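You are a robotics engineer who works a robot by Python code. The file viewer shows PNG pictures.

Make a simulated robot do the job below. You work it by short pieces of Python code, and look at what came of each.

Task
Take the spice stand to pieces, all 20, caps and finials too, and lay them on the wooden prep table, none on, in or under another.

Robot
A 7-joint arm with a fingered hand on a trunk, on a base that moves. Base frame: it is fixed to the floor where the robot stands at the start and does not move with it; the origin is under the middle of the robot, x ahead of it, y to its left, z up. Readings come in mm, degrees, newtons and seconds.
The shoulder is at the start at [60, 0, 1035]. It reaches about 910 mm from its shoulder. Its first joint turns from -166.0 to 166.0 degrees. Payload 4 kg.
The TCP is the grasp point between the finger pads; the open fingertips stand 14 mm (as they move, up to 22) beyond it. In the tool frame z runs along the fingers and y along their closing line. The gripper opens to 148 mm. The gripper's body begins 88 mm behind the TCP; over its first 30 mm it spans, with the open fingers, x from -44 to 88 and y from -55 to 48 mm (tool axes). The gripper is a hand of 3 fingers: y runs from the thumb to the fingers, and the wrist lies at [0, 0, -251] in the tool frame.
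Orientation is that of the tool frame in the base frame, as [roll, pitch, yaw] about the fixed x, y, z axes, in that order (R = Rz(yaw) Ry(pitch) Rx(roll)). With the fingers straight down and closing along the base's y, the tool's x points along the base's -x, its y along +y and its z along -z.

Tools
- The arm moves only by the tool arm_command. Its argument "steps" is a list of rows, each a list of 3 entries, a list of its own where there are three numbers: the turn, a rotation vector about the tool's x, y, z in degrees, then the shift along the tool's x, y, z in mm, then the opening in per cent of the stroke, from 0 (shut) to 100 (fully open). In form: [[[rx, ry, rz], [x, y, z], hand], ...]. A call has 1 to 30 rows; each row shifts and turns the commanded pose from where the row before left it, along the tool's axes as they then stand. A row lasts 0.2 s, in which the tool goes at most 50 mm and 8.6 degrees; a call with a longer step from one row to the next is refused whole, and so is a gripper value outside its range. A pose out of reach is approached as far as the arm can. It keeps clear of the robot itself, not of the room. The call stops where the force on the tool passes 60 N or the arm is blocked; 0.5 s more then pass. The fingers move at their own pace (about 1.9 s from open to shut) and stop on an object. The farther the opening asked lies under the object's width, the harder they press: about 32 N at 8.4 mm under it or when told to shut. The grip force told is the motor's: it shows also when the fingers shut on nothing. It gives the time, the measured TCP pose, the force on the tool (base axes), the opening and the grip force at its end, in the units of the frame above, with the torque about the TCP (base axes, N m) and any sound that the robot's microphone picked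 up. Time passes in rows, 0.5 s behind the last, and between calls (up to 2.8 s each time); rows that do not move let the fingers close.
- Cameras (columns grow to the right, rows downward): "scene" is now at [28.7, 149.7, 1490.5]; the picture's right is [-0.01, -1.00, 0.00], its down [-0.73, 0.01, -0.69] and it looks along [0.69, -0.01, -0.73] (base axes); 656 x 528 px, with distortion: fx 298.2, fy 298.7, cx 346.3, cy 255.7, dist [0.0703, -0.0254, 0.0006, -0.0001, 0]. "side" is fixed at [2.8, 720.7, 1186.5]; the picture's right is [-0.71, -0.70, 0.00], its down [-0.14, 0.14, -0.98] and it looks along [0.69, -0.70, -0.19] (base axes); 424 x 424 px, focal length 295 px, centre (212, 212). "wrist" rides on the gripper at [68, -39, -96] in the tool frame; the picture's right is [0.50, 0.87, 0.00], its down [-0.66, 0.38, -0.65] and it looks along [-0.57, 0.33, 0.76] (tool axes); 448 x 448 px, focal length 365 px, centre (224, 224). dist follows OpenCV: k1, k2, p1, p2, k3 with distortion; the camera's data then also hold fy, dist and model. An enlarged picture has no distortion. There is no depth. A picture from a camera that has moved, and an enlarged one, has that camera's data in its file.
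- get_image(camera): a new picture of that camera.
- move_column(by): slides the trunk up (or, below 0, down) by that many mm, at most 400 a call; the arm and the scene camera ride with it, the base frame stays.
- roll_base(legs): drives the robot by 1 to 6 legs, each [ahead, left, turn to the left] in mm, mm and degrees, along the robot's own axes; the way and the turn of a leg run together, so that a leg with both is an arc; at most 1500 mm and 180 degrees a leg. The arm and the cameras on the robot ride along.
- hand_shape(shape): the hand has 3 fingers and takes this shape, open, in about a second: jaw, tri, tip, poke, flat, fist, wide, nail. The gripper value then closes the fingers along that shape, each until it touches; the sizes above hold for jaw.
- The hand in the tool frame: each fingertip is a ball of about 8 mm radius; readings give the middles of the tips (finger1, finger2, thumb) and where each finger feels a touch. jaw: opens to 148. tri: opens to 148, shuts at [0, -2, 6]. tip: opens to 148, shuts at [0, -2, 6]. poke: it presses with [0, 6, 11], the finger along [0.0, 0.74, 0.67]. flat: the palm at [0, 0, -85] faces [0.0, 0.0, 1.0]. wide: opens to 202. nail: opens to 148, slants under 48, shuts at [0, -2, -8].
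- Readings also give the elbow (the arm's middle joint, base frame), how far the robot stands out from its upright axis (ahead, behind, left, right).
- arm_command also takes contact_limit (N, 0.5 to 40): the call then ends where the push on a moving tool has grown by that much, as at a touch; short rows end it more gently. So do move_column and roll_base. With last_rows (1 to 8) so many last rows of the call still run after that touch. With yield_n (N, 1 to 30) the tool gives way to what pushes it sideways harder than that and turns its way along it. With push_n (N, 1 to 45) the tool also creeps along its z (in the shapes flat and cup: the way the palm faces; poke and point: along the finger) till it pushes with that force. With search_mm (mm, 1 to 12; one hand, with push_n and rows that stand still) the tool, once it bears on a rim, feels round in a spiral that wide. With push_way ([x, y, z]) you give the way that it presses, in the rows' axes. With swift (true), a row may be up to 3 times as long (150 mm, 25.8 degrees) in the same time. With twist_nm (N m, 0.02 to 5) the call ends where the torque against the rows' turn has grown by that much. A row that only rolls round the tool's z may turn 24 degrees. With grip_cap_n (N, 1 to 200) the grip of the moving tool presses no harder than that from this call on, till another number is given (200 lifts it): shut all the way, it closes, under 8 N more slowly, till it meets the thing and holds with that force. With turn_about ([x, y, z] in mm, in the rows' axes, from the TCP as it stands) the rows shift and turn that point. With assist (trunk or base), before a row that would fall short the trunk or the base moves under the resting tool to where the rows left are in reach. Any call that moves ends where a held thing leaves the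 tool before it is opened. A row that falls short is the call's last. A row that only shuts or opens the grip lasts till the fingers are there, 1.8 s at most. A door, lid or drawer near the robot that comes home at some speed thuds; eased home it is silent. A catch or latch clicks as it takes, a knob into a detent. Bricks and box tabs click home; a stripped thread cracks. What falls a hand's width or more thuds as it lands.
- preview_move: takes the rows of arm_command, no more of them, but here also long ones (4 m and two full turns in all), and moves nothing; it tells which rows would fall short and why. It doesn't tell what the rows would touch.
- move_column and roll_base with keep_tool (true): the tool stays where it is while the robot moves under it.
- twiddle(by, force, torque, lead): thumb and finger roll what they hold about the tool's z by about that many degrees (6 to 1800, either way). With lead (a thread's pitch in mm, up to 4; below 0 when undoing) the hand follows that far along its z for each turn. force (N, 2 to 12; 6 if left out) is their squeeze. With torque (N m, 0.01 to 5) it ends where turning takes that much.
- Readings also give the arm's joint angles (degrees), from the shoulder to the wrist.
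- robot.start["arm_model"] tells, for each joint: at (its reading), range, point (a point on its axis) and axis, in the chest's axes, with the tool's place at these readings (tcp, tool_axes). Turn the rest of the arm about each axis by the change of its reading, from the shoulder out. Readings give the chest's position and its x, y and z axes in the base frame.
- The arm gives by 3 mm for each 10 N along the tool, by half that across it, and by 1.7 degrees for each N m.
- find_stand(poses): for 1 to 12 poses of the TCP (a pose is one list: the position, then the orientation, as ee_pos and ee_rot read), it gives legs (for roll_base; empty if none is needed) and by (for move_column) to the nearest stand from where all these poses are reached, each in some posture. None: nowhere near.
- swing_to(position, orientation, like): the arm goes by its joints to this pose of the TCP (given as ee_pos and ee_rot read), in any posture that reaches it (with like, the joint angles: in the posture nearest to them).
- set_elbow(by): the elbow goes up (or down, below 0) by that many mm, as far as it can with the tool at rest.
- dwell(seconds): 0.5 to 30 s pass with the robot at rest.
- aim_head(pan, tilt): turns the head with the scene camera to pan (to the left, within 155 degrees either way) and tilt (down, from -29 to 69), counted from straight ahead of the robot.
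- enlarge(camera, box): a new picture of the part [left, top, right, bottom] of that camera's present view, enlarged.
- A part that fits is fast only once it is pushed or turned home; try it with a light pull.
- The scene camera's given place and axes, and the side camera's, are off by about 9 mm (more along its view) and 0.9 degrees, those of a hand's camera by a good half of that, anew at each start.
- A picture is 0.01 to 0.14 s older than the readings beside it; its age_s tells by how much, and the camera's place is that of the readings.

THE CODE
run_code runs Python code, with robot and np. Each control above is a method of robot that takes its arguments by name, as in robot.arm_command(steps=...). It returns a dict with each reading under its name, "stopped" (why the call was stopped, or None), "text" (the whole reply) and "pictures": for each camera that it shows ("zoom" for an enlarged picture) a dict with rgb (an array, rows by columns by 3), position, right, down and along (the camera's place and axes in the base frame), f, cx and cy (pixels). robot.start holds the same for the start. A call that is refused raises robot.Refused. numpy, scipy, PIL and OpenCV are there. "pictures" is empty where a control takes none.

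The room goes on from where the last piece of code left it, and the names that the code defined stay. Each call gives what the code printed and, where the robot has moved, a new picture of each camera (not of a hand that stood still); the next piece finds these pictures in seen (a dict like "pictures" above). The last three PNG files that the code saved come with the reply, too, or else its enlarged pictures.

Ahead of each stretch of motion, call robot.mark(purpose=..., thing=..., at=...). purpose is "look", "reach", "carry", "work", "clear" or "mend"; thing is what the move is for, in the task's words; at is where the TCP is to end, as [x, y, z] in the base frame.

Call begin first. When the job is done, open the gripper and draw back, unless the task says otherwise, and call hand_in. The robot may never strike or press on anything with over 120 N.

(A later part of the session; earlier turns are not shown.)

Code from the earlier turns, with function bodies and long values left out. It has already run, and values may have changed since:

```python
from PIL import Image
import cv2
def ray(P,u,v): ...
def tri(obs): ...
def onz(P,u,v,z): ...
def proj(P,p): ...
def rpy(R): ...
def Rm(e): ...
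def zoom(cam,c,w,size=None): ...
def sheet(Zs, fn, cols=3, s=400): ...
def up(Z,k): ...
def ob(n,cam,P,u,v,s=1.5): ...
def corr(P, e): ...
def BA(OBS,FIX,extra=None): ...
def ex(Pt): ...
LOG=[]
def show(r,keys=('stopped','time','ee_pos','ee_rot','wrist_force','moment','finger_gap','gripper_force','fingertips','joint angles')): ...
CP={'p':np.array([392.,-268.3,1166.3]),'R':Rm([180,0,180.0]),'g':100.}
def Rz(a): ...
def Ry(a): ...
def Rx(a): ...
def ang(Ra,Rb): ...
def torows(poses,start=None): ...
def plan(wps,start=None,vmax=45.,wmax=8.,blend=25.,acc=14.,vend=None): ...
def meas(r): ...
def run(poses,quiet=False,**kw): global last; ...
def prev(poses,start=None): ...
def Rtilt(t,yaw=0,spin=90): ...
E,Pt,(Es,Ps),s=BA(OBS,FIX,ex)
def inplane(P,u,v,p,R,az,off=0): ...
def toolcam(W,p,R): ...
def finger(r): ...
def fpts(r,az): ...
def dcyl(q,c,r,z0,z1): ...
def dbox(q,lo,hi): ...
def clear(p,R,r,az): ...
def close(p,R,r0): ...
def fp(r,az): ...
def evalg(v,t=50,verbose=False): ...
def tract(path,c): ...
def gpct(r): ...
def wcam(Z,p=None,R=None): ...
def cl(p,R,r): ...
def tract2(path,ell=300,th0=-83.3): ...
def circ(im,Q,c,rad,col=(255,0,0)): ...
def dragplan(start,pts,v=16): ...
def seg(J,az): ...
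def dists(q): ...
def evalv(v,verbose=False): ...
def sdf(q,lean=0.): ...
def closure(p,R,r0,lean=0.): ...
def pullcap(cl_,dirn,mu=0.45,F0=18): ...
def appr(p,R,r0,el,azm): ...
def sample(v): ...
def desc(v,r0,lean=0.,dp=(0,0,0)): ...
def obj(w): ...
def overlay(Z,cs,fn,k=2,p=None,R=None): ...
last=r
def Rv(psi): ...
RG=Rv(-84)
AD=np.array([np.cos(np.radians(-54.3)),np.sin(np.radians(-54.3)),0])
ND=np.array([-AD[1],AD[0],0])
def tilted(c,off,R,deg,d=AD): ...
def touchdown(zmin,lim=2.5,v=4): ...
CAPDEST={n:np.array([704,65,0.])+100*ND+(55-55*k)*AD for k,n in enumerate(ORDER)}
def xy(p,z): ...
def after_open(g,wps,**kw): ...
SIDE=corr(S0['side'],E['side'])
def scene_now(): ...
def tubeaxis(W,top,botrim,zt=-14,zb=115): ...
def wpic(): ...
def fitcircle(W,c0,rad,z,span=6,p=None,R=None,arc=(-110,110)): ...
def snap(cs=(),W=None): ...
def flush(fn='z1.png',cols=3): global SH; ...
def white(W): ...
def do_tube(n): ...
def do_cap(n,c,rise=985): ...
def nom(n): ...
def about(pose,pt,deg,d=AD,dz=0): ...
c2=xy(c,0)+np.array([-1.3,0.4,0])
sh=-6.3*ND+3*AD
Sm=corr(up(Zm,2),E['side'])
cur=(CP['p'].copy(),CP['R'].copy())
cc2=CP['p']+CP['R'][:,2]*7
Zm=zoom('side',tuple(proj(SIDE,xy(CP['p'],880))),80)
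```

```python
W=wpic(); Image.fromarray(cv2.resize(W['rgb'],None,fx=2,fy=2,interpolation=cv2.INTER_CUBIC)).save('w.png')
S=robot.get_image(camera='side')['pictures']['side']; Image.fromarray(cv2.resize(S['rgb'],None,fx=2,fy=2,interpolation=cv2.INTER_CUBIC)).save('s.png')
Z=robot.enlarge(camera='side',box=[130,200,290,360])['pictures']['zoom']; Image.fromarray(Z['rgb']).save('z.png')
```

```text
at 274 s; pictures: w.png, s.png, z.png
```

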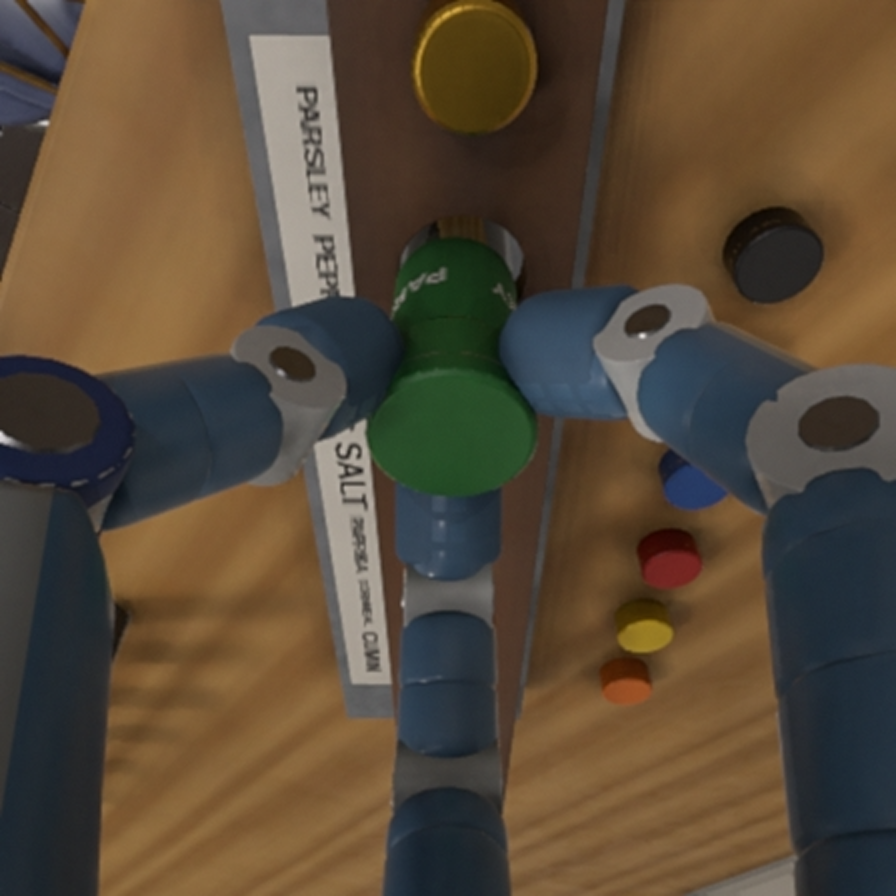

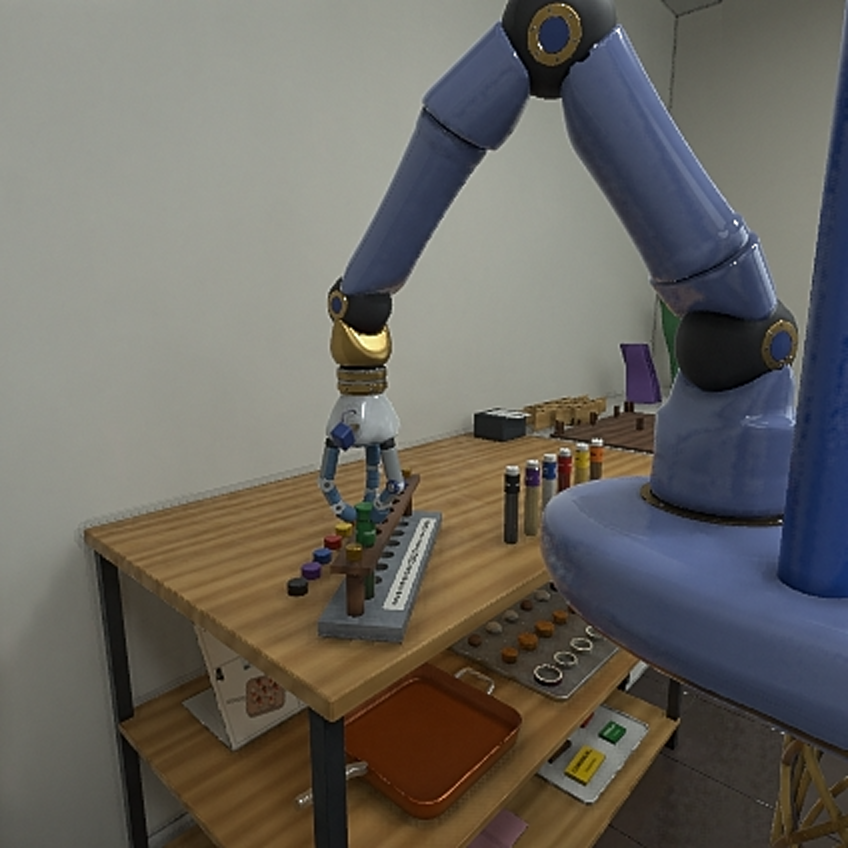

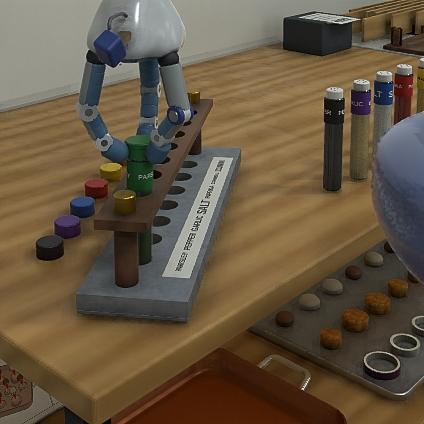

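```python
def tl(R):
    z=-R[:,2]; return np.degrees(np.arctan2(z@AD,z[2])),np.degrees(np.arctan2(z@ND,z[2]))
print(AD,ND)
for c,r in LOG[-32:]:
    p,R=meas(r);F=np.array(r['wrist_force']);M=np.array(r['moment'])
    print(r['time'],'cp a/n/z',np.round([c['p']@AD,c['p']@ND,c['p'][2]],1),'m',np.round([p@AD,p@ND,p[2]],1),'tilt',np.round(tl(c['R']),1),np.round(tl(R),1),'F',np.round([F@AD,F@ND,F[2]],1),'M',np.round([M@AD,M@ND,M[2]],2),'gap',r['finger_gap'],r.get('heard'),bool(r['stopped']))
    print('      ',r['fingertips'])
```

```text
[ 0.58 -0.81  0.  ] [0.81 0.58 0.  ]
227.5 cp a/n/z [146.6 608.3 941.5] m [150.  606.9 943.9] tilt [ 8. -0.] [7.7 0.1] F [ 2.5 -1.5  0.4] M [-0.06 -0.28  0.01] gap 23.9 None False
       [[17.2, 9.9, 4.9], [-16.0, 9.8, 5.1], [-0.1, -15.7, 4.8]]
228.6 cp a/n/z [147.3 608.3 941.4] m [150.2 606.8 943.6] tilt [13. -0.] [12.6  0.3] F [ 2.6 -0.6  0.3] M [-0.04 -0.41  0.  ] gap 24.4 None False
       [[17.7, 10.1, 5.7], [-15.7, 10.9, 3.7], [-0.1, -15.7, 4.8]]
229.7 cp a/n/z [148.  608.3 939.4] m [150.  606.  942.1] tilt [19. -0.] [18.5  0.2] F [ 4.3 -0.6  0. ] M [-0.01 -0.47  0.03] gap 24.3 None False
       [[17.9, 10.2, 5.0], [-16.7, 8.5, 1.9], [-0.1, -15.7, 4.8]]
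230.7 cp a/n/z [159.1 608.3 937.3] m [160.1 607.8 940.4] tilt [24. -0.] [23.6  0. ] F [ 3.2 -0.3  0.4] M [-0.04 -0.49  0.04] gap 24.3 None False
       [[17.9, 10.2, 5.0], [-16.7, 8.5, 1.9], [-0.1, -15.7, 4.8]]
231.6 cp a/n/z [165.7 608.3 936.4] m [167.  607.2 938.7] tilt [27. -0.] [26.8  0.1] F [ 2.4 -0.5  3.2] M [-0.02 -0.45 -0.01] gap 24.3 None False
       [[17.9, 10.2, 5.0], [-16.7, 8.5, 1.9], [-0.1, -15.7, 4.8]]
232.4 cp a/n/z [171.2 608.3 935.4] m [170.1 606.4 937.5] tilt [29.5 -0. ] [29.2  0.2] F [-4.7 -0.6  6.7] M [-0.07 -0.48  0.02] gap 24.6 None False
       [[19.3, 9.2, 5.7], [-14.9, 9.3, 2.1], [0.3, -17.5, 5.2]]
233.6 cp a/n/z [172.1 608.3 941.4] m [169.6 605.7 941.3] tilt [29.5 -0. ] [29.3  0.3] F [-7.6  1.2 -0.4] M [-0.05 -0.51  0.08] gap 23.9 None False
       [[18.5, 9.9, 6.3], [-15.9, 8.7, 2.5], [0.3, -17.5, 5.2]]
234.4 cp a/n/z [172.6 608.3 944.3] m [169.6 606.7 945.6] tilt [29.5 -0. ] [29.8  0.3] F [-7.5  1.1  0. ] M [ 0.04 -0.14  0.12] gap 23.2 pop False
       [[14.8, 12.4, 3.9], [-18.8, 8.9, 6.0], [0.7, -15.3, 5.6]]
236.7 cp a/n/z [147.1 608.3 972.5] m [148.7 607.2 971.9] tilt [ 8. -0.] [8.4 0.2] F [-0.1  0.2  0.3] M [ 0.03 -0.01  0.03] gap 23.2 None False
       [[22.1, 4.6, 4.2], [-11.5, 17.2, 4.7], [0.3, -14.2, 4.4]]
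239.2 cp a/n/z [138.  709.6 823. ] m [138.6 707.7 823.5] tilt [-0. -0.] [0.3 0.1] F [0.1 0.  0.4] M [0.01 0.01 0.01] gap 23.4 None False
       [[15.7, 11.2, 4.4], [-17.4, 11.8, 5.6], [-0.3, -15.6, 4.6]]
240.6 cp a/n/z [139.2 708.3 814.5] m [139.2 708.3 814.5] tilt [0.3 0.1] [0.3 0.1] F [-0.4 -0.2  1.1] M [-0.03 -0.04  0.  ] gap 23.9 None True
       [[15.9, 12.4, 4.6], [-17.4, 11.8, 5.6], [-0.3, -15.6, 4.6]]
244.7 cp a/n/z [144.9 608.  923. ] m [145.6 606.3 925.3] tilt [-0. -0.] [0.5 0.2] F [-0.7 -0.8 -0.2] M [-0.02  0.02 -0.02] gap 40.1 None False
       [[24.2, 13.5, 5.0], [-23.9, 13.9, 5.8], [-0.5, -28.2, 5.6]]
245.9 cp a/n/z [144.9 608.  923. ] m [145.8 606.6 925.5] tilt [-0. -0.] [0.5 0.2] F [ 0.1 -0.9 -0.3] M [-0.    0.01 -0.01] gap 20.4 None False
       [[13.5, 8.7, 6.2], [-18.0, 10.1, 6.2], [-0.5, -20.2, 6.4]]
250.0 cp a/n/z [356.3 418.8 922. ] m [356.1 417.3 922.4] tilt [-0. -0.] [ 0.4 -0.1] F [-0.1 -0.2 -0.7] M [-0.02  0.02 -0.02] gap 20.9 None False
       [[11.5, 7.0, 4.9], [-18.3, 8.6, 6.7], [0.2, -17.5, 5.3]]
251.1 cp a/n/z [355.9 417.6 918.4] m [355.9 417.6 918.4] tilt [ 0.4 -0.1] [ 0.4 -0.1] F [0.4 0.9 0.7] M [-0.01  0.03  0.02] gap 20.9 None True
       [[11.5, 7.0, 4.9], [-17.2, 9.0, 6.2], [0.2, -17.5, 5.3]]
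252.5 cp a/n/z [356.3 418.8 918.4] m [355.8 417.8 918.2] tilt [-0. -0.] [ 0.4 -0.1] F [-0.  -0.7 -0.2] M [-0.   -0.02 -0.01] gap 38.7 None False
       [[23.6, 13.4, 5.8], [-24.1, 14.2, 6.4], [0.0, -26.3, 6.3]]
255.8 cp a/n/z [103.  608.3 941.5] m [106.1 606.6 943.5] tilt [-0. -0.] [0.5 0.1] F [ 0.5  0.4 -0.1] M [-0.03 -0.03  0.03] gap 42.9 None False
       [[26.2, 15.1, 6.3], [-25.1, 14.7, 5.6], [0.2, -29.9, 6.3]]
257.1 cp a/n/z [103.  608.3 941.5] m [105.9 606.7 943.4] tilt [-0. -0.] [ 0.4 -0. ] F [ 0.5 -0.2  0.3] M [-0.04  0.01  0.01] gap 25.7 None False
       [[15.6, 9.8, 5.0], [-16.2, 8.8, 4.8], [0.0, -19.5, 5.7]]
258.2 cp a/n/z [104.  608.3 941.3] m [105.8 606.4 944.1] tilt [ 8. -0.] [8.3 0.1] F [ 1.4 -0.4 -0.5] M [ 0.01 -0.21 -0.02] gap 26.2 None False
       [[16.7, 9.4, 4.5], [-15.0, 10.2, 3.0], [-0.2, -18.1, 5.1]]
259.3 cp a/n/z [104.7 608.3 941.1] m [106.3 606.7 942.8] tilt [13. -0.] [12.9  0.3] F [2.4 1.1 0.7] M [-0.01 -0.35  0.01] gap 26.2 None False
       [[17.1, 8.6, 5.3], [-15.3, 8.8, 2.3], [-0.2, -18.1, 5.1]]
260.6 cp a/n/z [127.  608.3 940.1] m [127.5 608.2 940.5] tilt [23. -0.] [22.8  0. ] F [-1.5  0.1  0.5] M [-0.   -0.33 -0.01] gap 26.2 None False
       [[17.1, 8.6, 5.3], [-15.3, 8.8, 2.3], [0.1, -19.1, 4.4]]
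262.0 cp a/n/z [127.5 608.3 943.1] m [128.1 606.2 944.6] tilt [23. -0.] [22.7 -0.1] F [ 0.5 -0.5 -0.7] M [ 0.01 -0.34  0.  ] gap 26.4 None False
       [[17.7, 9.9, 5.6], [-15.3, 8.8, 2.3], [0.1, -19.1, 4.4]]
262.8 cp a/n/z [128.  608.3 946. ] m [129.8 607.2 948.6] tilt [23. -0.] [22.8  0. ] F [ 0.9 -0.3 -2.2] M [ 0.   -0.32  0.01] gap 26.0 None False
       [[17.1, 8.7, 5.3], [-15.3, 8.8, 2.3], [-0.3, -18.4, 4.9]]
263.7 cp a/n/z [128.4 608.3 949. ] m [130.2 607.  952.7] tilt [23. -0.] [23.   0.1] F [-1.2 -0.1 -1.2] M [-0.01 -0.18  0.01] gap 26.0 None False
       [[16.5, 9.1, 4.7], [-16.0, 9.2, 3.9], [-0.3, -18.4, 4.9]]
265.1 cp a/n/z [127.7 608.3 949.3] m [129.1 604.8 950.4] tilt [17. -0.] [17.   0.1] F [-0.  -0.6 -0.8] M [ 0.02 -0.18  0.04] gap 25.8 None False
       [[15.3, 10.5, 4.8], [-16.4, 9.8, 5.2], [-0.3, -17.6, 3.9]]
266.1 cp a/n/z [129.3 604.9 950. ] m [129.3 604.9 950. ] tilt [16.7  0.2] [16.7  0.2] F [-0.4 -1.1  1.9] M [-0.03 -0.19  0.04] gap 26.4 None True
       [[16.4, 8.8, 4.7], [-16.4, 9.8, 5.2], [-0.3, -17.6, 3.9]]
267.9 cp a/n/z [103.  608.3 957.5] m [101.8 606.4 959.2] tilt [ 1. -0.] [1.5 0.1] F [ 0.6 -0.2 -1.3] M [-0.03 -0.02  0.01] gap 25.6 None False
       [[14.7, 9.4, 3.7], [-17.1, 9.4, 5.8], [0.0, -17.2, 3.5]]
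269.1 cp a/n/z [102.2 606.7 955.9] m [102.2 606.7 955.9] tilt [1.5 0.1] [1.5 0.1] F [1.1 0.  1.5] M [-0.01 -0.02  0.  ] gap 25.6 None True
       [[15.8, 9.3, 3.0], [-15.9, 10.3, 6.4], [0.3, -18.0, 4.2]]
269.8 cp a/n/z [106.  602.  958.9] m [106.6 600.6 958.1] tilt [ 1. -0.] [1.5 0. ] F [ 1.1  0.5 -1.6] M [ 0.02 -0.04  0.01] gap 25.6 None False
       [[15.8, 9.3, 3.0], [-15.9, 10.3, 6.4], [0.3, -18.0, 4.2]]
270.8 cp a/n/z [106.9 600.3 954.3] m [106.9 600.3 954.3] tilt [1.5 0. ] [1.5 0. ] F [-0.4  0.2 -0.4] M [-0.01 -0.03  0.01] gap 25.9 None True
       [[15.8, 9.3, 3.0], [-15.5, 8.9, 5.6], [0.2, -16.9, 4.0]]
271.7 cp a/n/z [105.7 602.  957.8] m [105.5 601.7 957.4] tilt [-1.8 -0. ] [-1.4 -0.1] F [ 0.3 -0.5  1.5] M [-0.02  0.01  0.01] gap 25.9 None False
       [[15.8, 9.3, 3.0], [-15.5, 8.9, 5.6], [0.2, -16.9, 4.0]]
273.6 cp a/n/z [105.5 599.6 939.5] m [105.5 599.6 939.5] tilt [-1.4 -0.1] [-1.4 -0.1] F [-0.1  1.6  1.4] M [ 0.04 -0.01  0.04] gap 26.0 None True
       [[15.8, 9.3, 3.0], [-15.8, 9.2, 4.4], [0.0, -17.9, 4.3]]
at 274 s; pictures: none, as the robot has not moved
```

```python
gp=CP['p']+ND*0.8+AD*0.3; cc=gp-[0,0,7.]; off_=gp-cc
robot.mark(purpose="work",thing="parsley cap (lever it loose)",at=gp.tolist())
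def show(r):
    p,R=meas(r);F=np.array(r['wrist_force']);M=np.array(r['moment'])
    print(r['time'],'cp a/n/z',np.round([CP['p']@AD,CP['p']@ND,CP['p'][2]],1),'m',np.round([p@AD,p@ND,p[2]],1),'tilt',np.round(tl(CP['R']),1),np.round(tl(R),1),'F',np.round([F@AD,F@ND,F[2]],1),'M',np.round([M@AD,M@ND,M[2]],2),'gap',r['finger_gap'],r.get('heard'),r['stopped'],r['fingertips'])
r=run([tilted(cc,off_,RG,a) for a in (1,5,9,13,16,19)],quiet=True);show(r)
```

```text
275.2 cp a/n/z [108.2 602.8 939.1] m [109.2 601.4 941.5] tilt [19. -0.] [18.9  0.1] F [ 3.2  0.7 -1.3] M [ 0.03 -0.4  -0.04] gap 26.0 None None [[19.0, 8.7, 6.4], [-12.9, 10.0, 2.2], [0.1, -19.0, 5.2]]
at 275 s; pictures: scene, wrist, side
```

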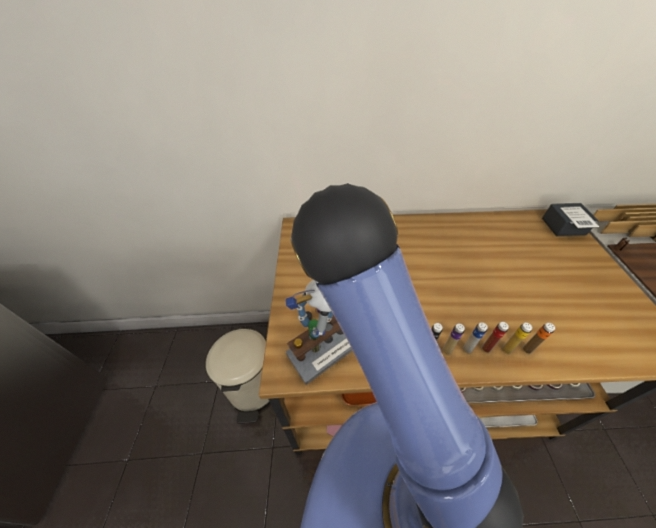

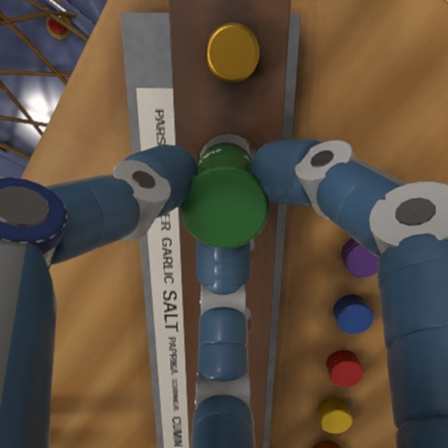

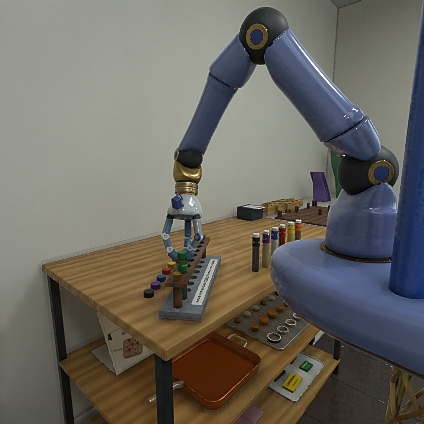

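```python
piv=xy(cc,812.); base19=tilted(cc,off_,RG,19)
r=run([about(base19,piv,a,dz=-1.5*a/10.5) for a in (1.5,4,6.5,8.5,10,11)],quiet=True);show(r)
```

```text
277.6 cp a/n/z [132.5 602.8 934.8] m [131.  600.8 936.3] tilt [30. -0.] [30.   0.2] F [-6.  -1.5  3. ] M [-0.03 -0.36 -0.03] gap 25.5 None None [[19.1, 6.1, 6.8], [-11.9, 8.0, 1.7], [-1.1, -19.6, 6.1]]
at 278 s; pictures: scene, wrist, side
```

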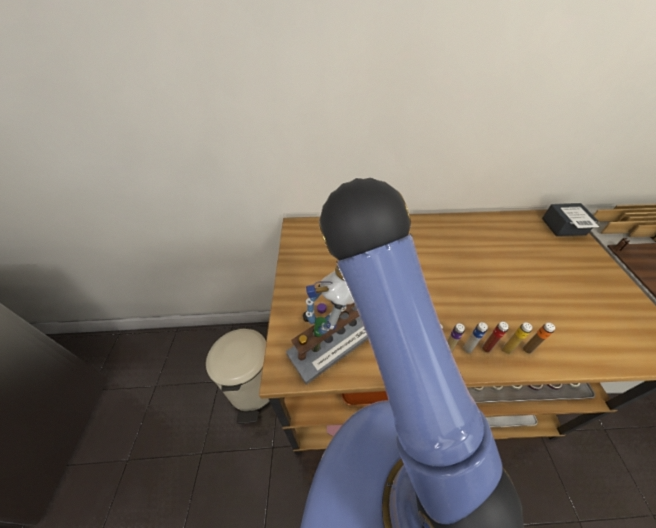

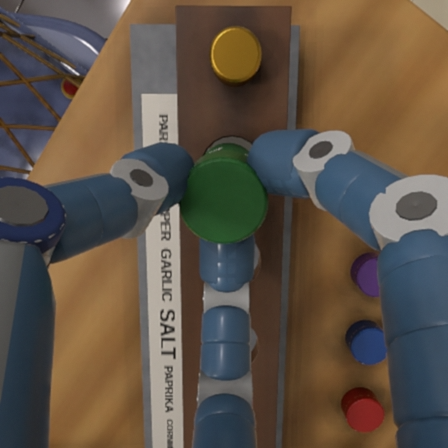

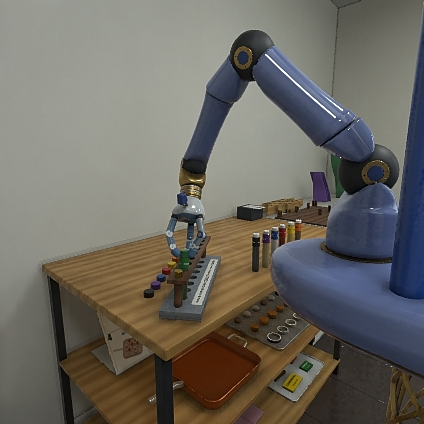

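```python
pw,Rw=CP['p'].copy(),CP['R']; ax=np.array([*(AD[:2]*np.sin(np.radians(11))),np.cos(np.radians(11))])
r=run([(pw+ax*s+AD*l,Rw,0) for s,l in ((2,0.7),(4,1.2),(6,1.5))],quiet=True);show(r)
```

```text
278.7 cp a/n/z [135.1 602.8 940.7] m [130.1 600.9 940.4] tilt [30. -0.] [30.7  0.4] F [-11.2   0.2  -2.1] M [ 0.08 -0.06  0.01] gap 25.3 pop None [[17.9, 7.6, 5.0], [-13.9, 7.4, 5.0], [0.4, -19.2, 5.0]]
at 279 s; pictures: scene, wrist, side
```

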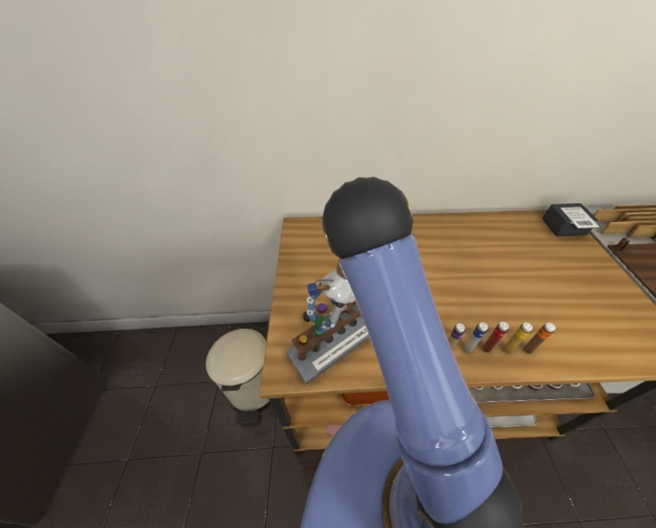

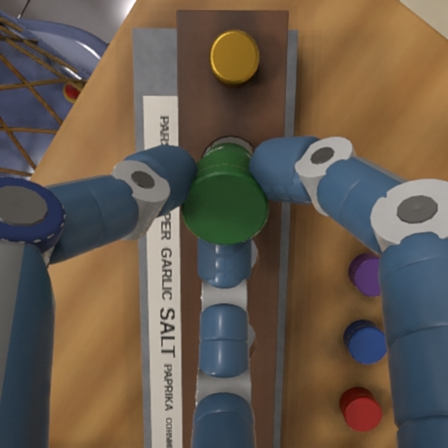

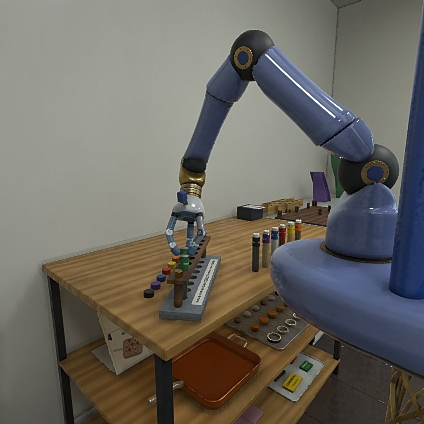

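```python
d=CAPDEST['green'];robot.mark(purpose="carry",thing="parsley cap",at=xy(d,817).tolist())
p1,R1,_=tilted(cc,off_,RG,12);p2,R2,_=tilted(cc,off_,RG,7)
r=run(plan([dict(p=p1+[0,0,6.5],R=R1,v=14,b=5),dict(p=p2+[0,0,31],R=R2,v=16)],acc=6),quiet=True);show(r)
W=wpic();print(white(W))
```

```text
STOPPED stopped in row 11: the held thing left the tool; the commanded pose is now the measured one
281.5 cp a/n/z [107.1 601.8 967.7] m [107.1 601.8 967.7] tilt [ 8.1 -0. ] [ 8.1 -0. ] F [-0.7  0.1  0.4] M [-0.02 -0.02  0.02] gap 0.0 thud, thud stopped in row 11: the held thing left the tool; the commanded pose is now the measured one [[8.3, 3.8, 7.3], [-7.3, 5.4, 6.4], [-0.5, -6.9, 6.3]]
0.4727941176470588
at 282 s; pictures: scene, wrist, side
```

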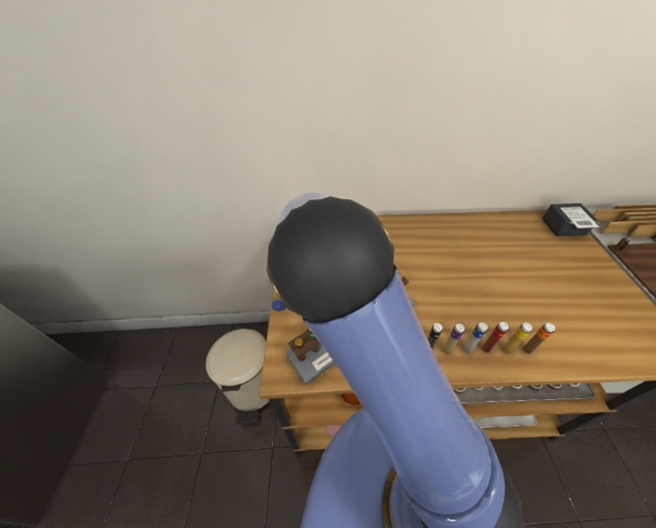

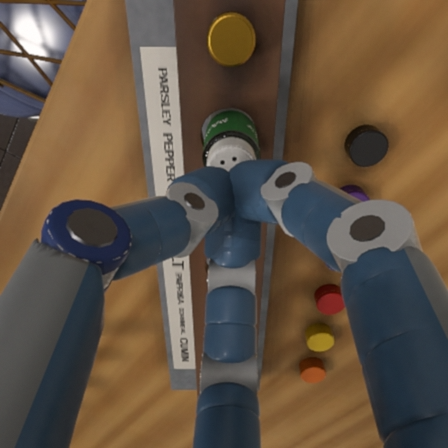

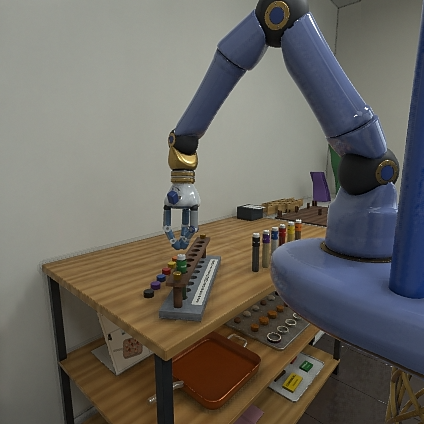

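```python
Z=robot.enlarge(camera='side',box=[60,210,260,410])['pictures']['zoom']; Image.fromarray(cv2.resize(Z['rgb'],None,fx=2,fy=2,interpolation=cv2.INTER_CUBIC)).save('z.png')
Z=robot.enlarge(camera='scene',box=[160,270,400,510])['pictures']['zoom']; Image.fromarray(cv2.resize(Z['rgb'],None,fx=1.5,fy=1.5,interpolation=cv2.INTER_CUBIC)).save('z2.png')
W=wpic(); Image.fromarray(cv2.resize(W['rgb'],None,fx=2,fy=2,interpolation=cv2.INTER_CUBIC)).save('w.png')
print(last['text'])
```

```text
time: 281.5
ee_pos: [551.2, 264.2, 967.7]
ee_rot: [-176.0, -7.0, 95.7]
wrist_force: [-0.3, 0.6, 0.4]
moment: [-0.03, 0.0, 0.02]
finger_gap: 0.0
gripper_force: 2.6
shape: jaw
fingertips: [[8.3, 3.8, 7.3], [-7.3, 5.4, 6.4], [-0.5, -6.9, 6.3]]
joint angles: [-57.3, 29.9, -38.5, 115.4, 35.8, 48.4, -9.7]
elbow: [327.8, 209.2, 1428.4]
joints allow a turn about the tool's z of: [210.0, -250.0]
trunk travel left (down, up): [-585.0, 5.0]
robot x, y, heading: [143.8, 57.2, -0.1]
stands out: [476.0, 313.0, 329.0, 309.0]
chest position: [141.7, 58.6, 1151.2]
chest axes: [[1.0, -0.0015, 0.0001], [0.0015, 1.0, -0.0001], [-0.0001, 0.0001, 1.0]]
head pan, tilt: [-0.8, 46.7]
heard: thud, thud
stopped in row 11: the held thing left the tool; the commanded pose is now the measured one
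at 284 s; pictures: z.png, z2.png, w.png
```

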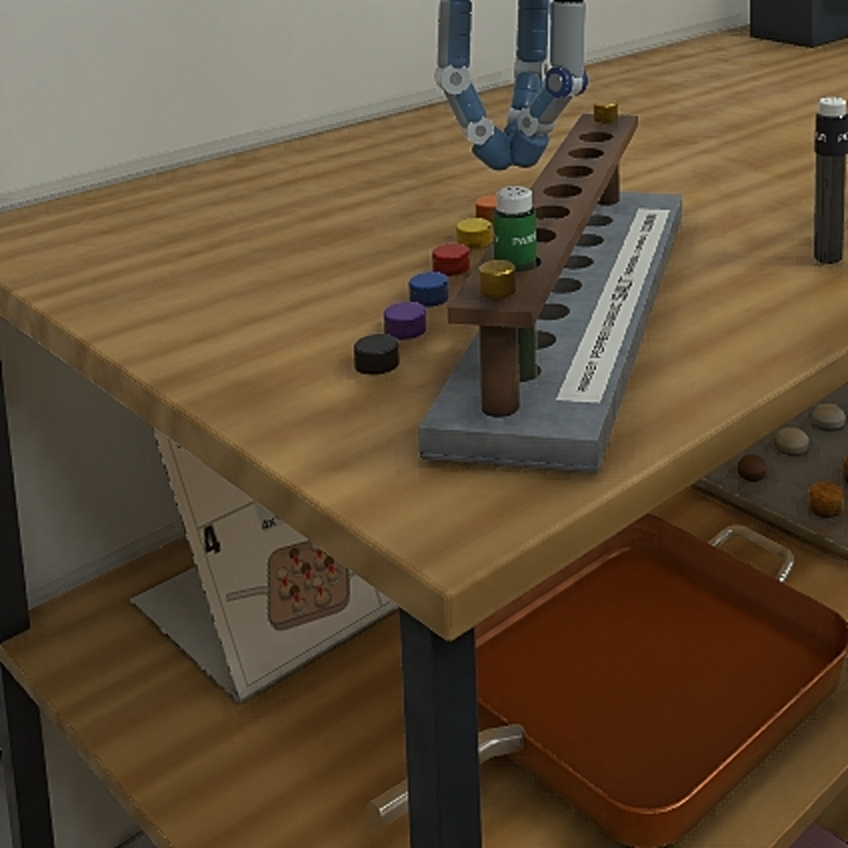

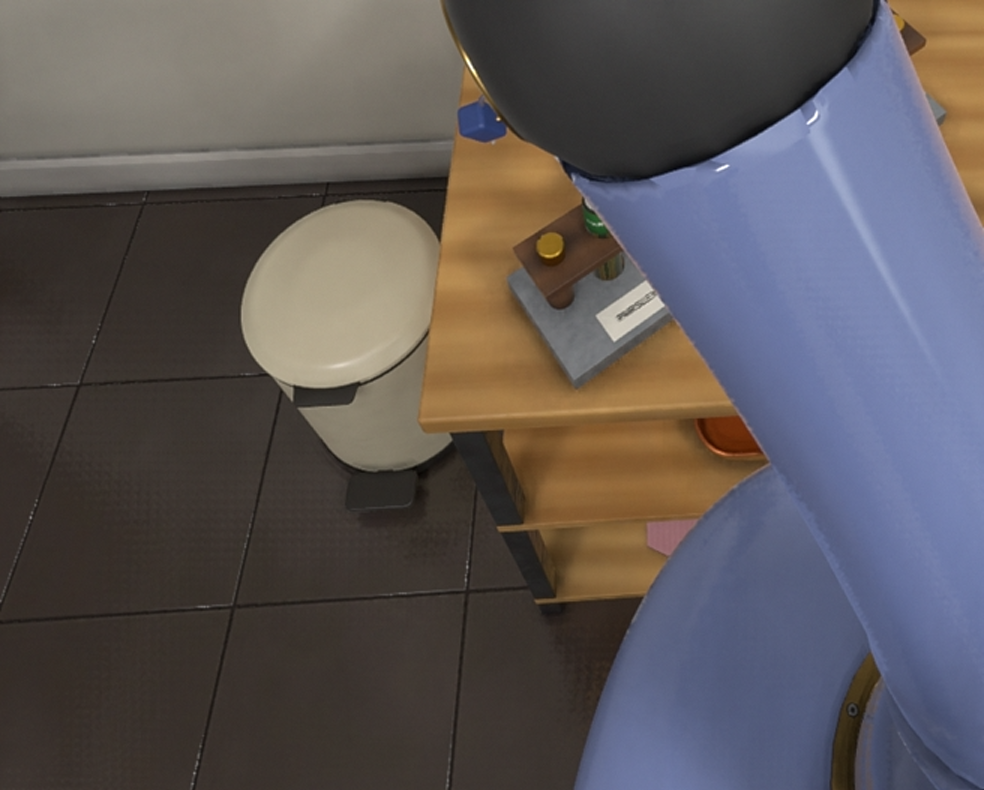

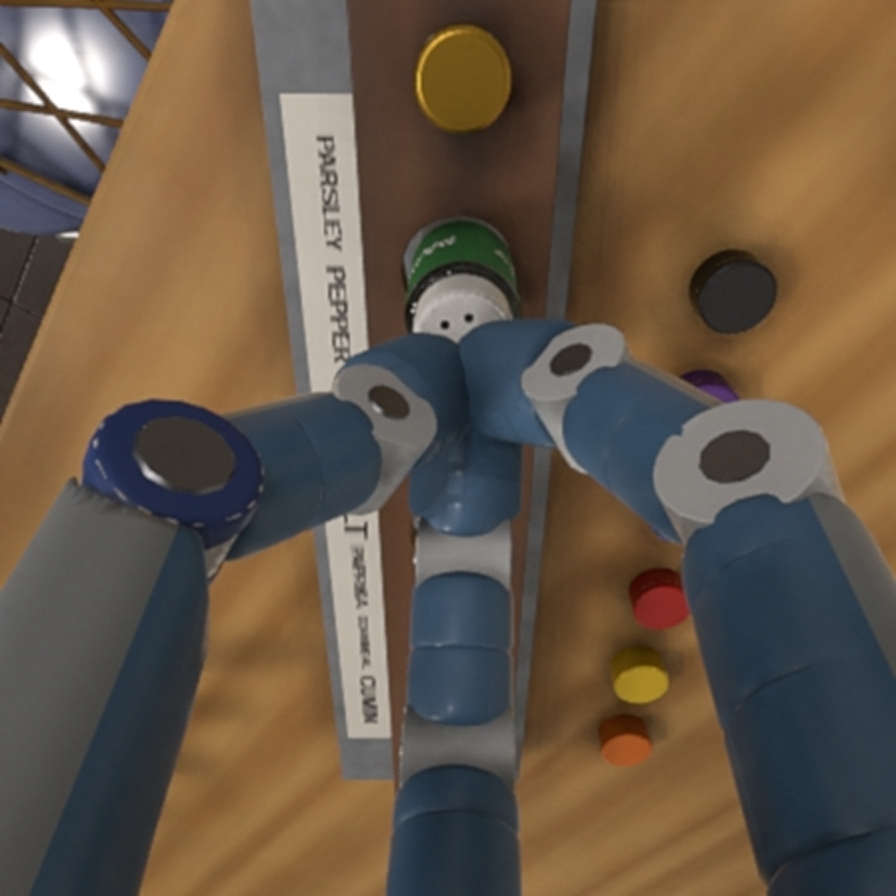

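```python
ims=[]
for b in ([0,0,212,212],[212,0,424,212],[0,212,212,424],[212,212,424,424]):
    ims.append(robot.enlarge(camera='side',box=b)['pictures']['zoom']['rgb'])
im=np.vstack([np.hstack(ims[:2]),np.hstack(ims[2:])]);Image.fromarray(cv2.resize(im,None,fx=1.4,fy=1.4,interpolation=cv2.INTER_CUBIC)).save('z.png')
ims=[]
for b in ([0,0,328,264],[328,0,656,264],[0,264,328,528],[328,264,656,528]):
    ims.append(robot.enlarge(camera='scene',box=b)['pictures']['zoom']['rgb'])
im=np.vstack([np.hstack(ims[:2]),np.hstack(ims[2:])]);Image.fromarray(im).save('z2.png');print(im.shape)
```

```text
(1054, 1312, 3)
at 284 s; pictures: z.png, z2.png
```

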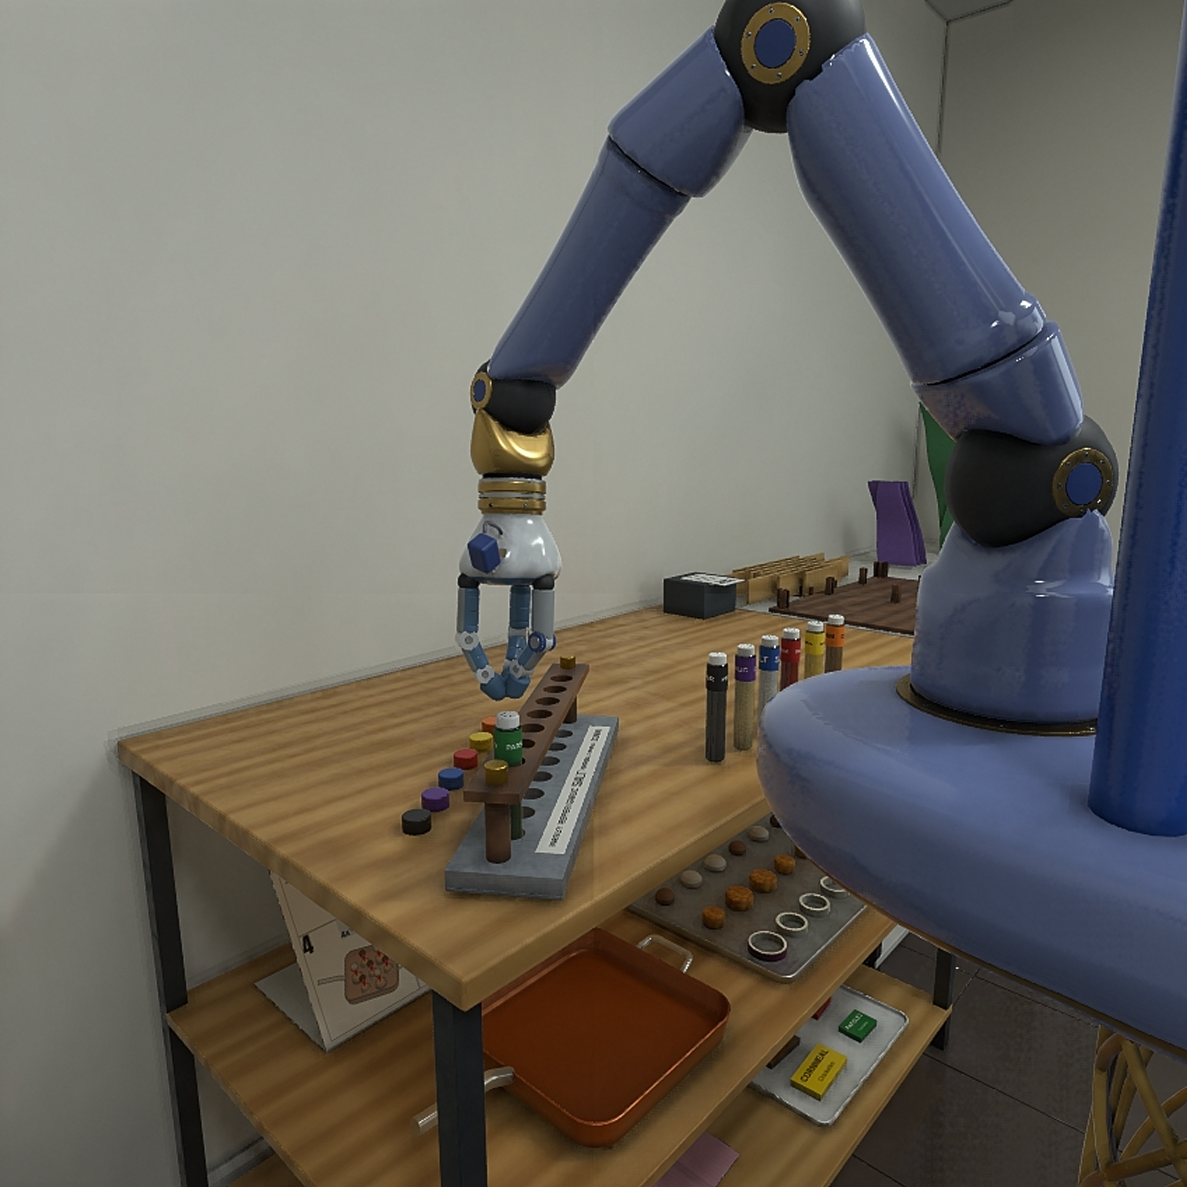

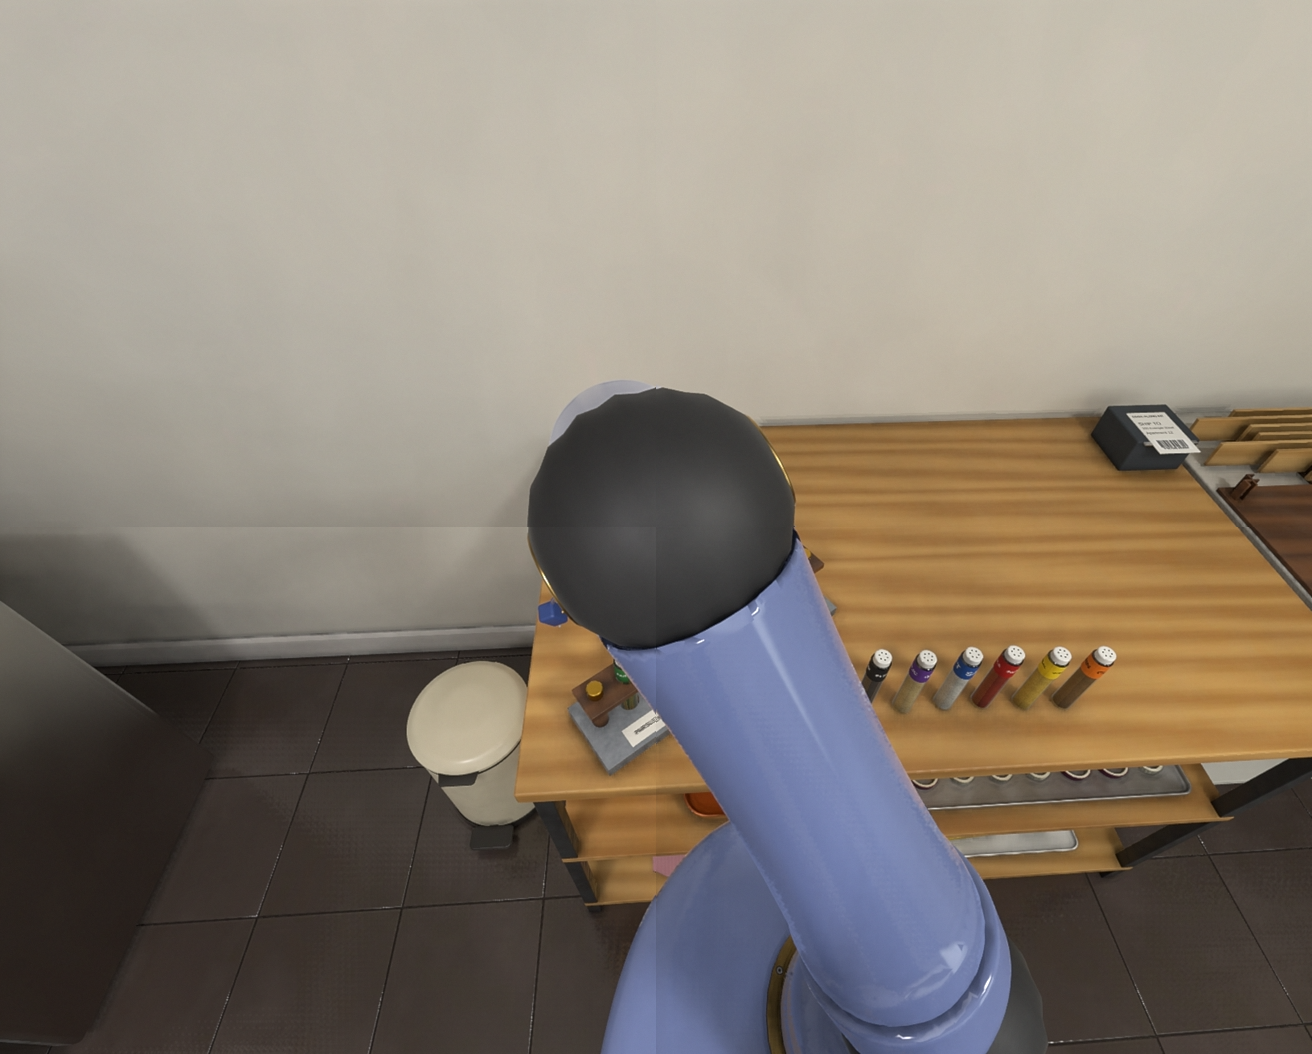

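```python
print(last['pictures'].keys(), seen.keys())
for k,v in last['pictures'].items():
    Image.fromarray(cv2.resize(v['rgb'],None,fx=2,fy=2,interpolation=cv2.INTER_CUBIC)).save(f'l_{k}.png')
print(robot.start.keys())
print(robot.start['text'])
```

```text
dict_keys([]) dict_keys(['scene', 'wrist', 'side'])
dict_keys(['stopped', 'text', 'time', 'ee_pos', 'ee_rot', 'wrist_force', 'moment', 'finger_gap', 'gripper_force', 'shape', 'fingertips', 'joint angles', 'elbow', 'trunk travel left (down, up)', 'robot x, y, heading', 'stands out', 'chest position', 'chest axes', 'head pan, tilt', 'pictures', 'arm_model'])
time: 0.0
ee_pos: [249.5, -227.2, 1166.8]
ee_rot: [-180.0, 0.0, 180.0]
wrist_force: [0.1, -0.5, -0.9]
moment: [0.0, 0.04, -0.02]
finger_gap: 148.0
gripper_force: 0.1
shape: jaw
fingertips: [[70.4, 41.6, 5.9], [-70.1, 40.8, 6.3], [-0.5, -82.6, 6.0]]
joint angles: [-17.8, -19.8, -49.5, 99.1, -15.0, 93.9, -121.0]
elbow: [-17.4, -53.9, 1358.9]
trunk travel left (down, up): [-470.0, 120.0]
robot x, y, heading: [0.4, 3.5, 0.1]
stands out: [333.0, 285.0, 329.0, 319.0]
chest position: [1.1, -0.2, 1036.3]
chest axes: [[1.0, 0.0, 0.0], [0.0, 1.0, 0.0], [0.0, 0.0, 1.0]]
head pan, tilt: [-0.8, 46.7]
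at 284 s; pictures: none, as the robot has not moved
```

```python
robot.mark(purpose="look",thing="fallen parsley cap",at=CP['p'].tolist())
r=robot.aim_head(pan=70,tilt=62)
def quad(cam='scene',fn='z2.png'):
    ims=[]
    for b in ([0,0,328,264],[328,0,656,264],[0,264,328,528],[328,264,656,528]):
        ims.append(robot.enlarge(camera=cam,box=b)['pictures']['zoom']['rgb'])
    im=np.vstack([np.hstack(ims[:2]),np.hstack(ims[2:])]);Image.fromarray(im).save(fn);return im
im=quad()
```

```text
at 286 s; pictures: scene, wrist, side, z2.png
```

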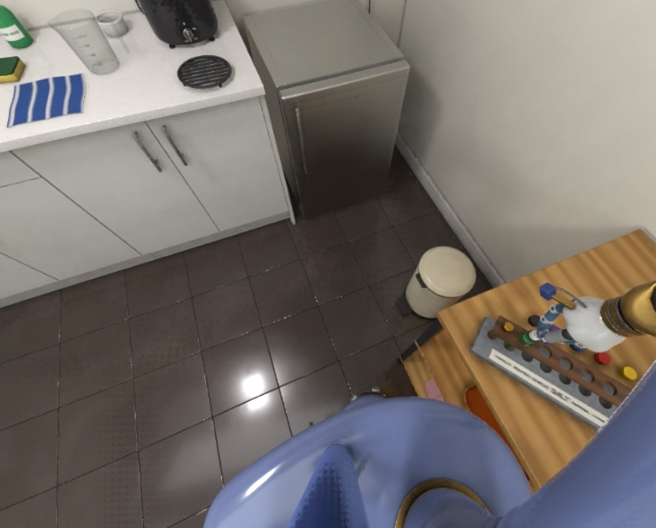

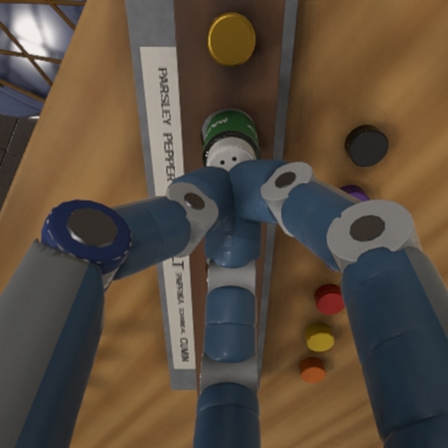

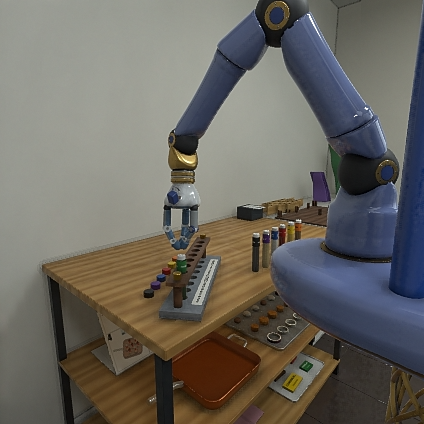

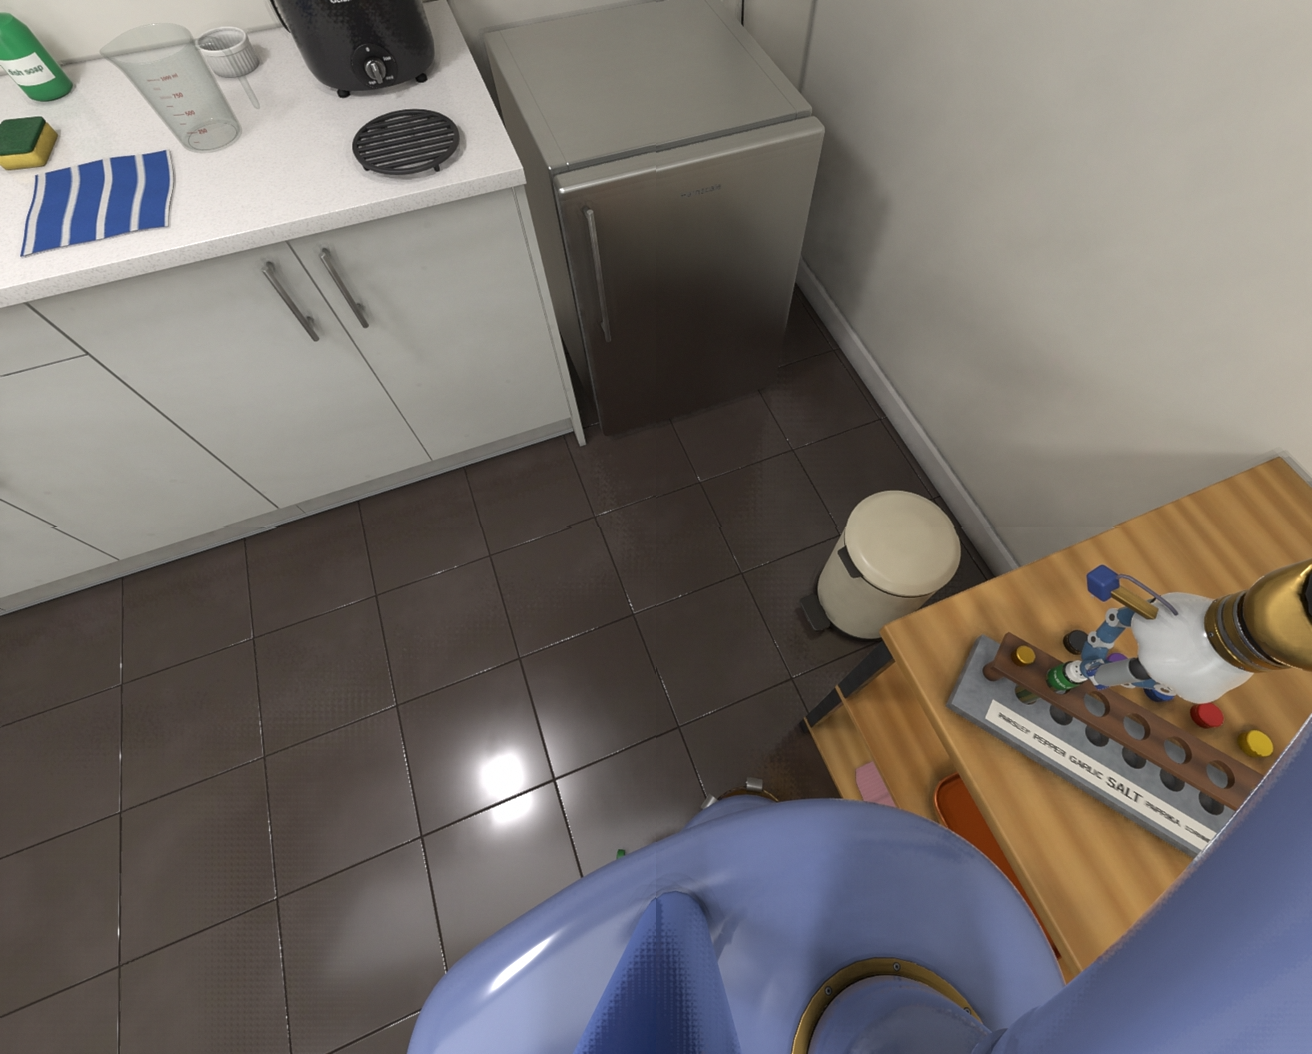

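```python
Z=zoom('scene',(311,427),60);Image.fromarray(Z['rgb']).save('z.png');print(Z['rgb'].shape)
S=scene_now();print(S['position'],S['along'])
for z in (0,14,100,200): print(z,onz(corr(S,E['scene']),311,427.5,z),onz(S,311,427.5,z))
Z2=zoom('scene',(340,420),140);Image.fromarray(Z2['rgb']).save('z2.png')
```

```text
(527, 656, 3)
[ 106.6  276.2 1584.1] [ 0.16  0.44 -0.88]
0 [-33.04 276.42   0.  ] [-57.07 294.83   0.  ]
14 [-31.72 276.36  14.  ] [-55.62 294.66  14.  ]
100 [-23.59 275.96 100.  ] [-46.74 293.65 100.  ]
200 [-14.15 275.51 200.  ] [-36.41 292.48 200.  ]
at 286 s; pictures: z.png, z2.png
```

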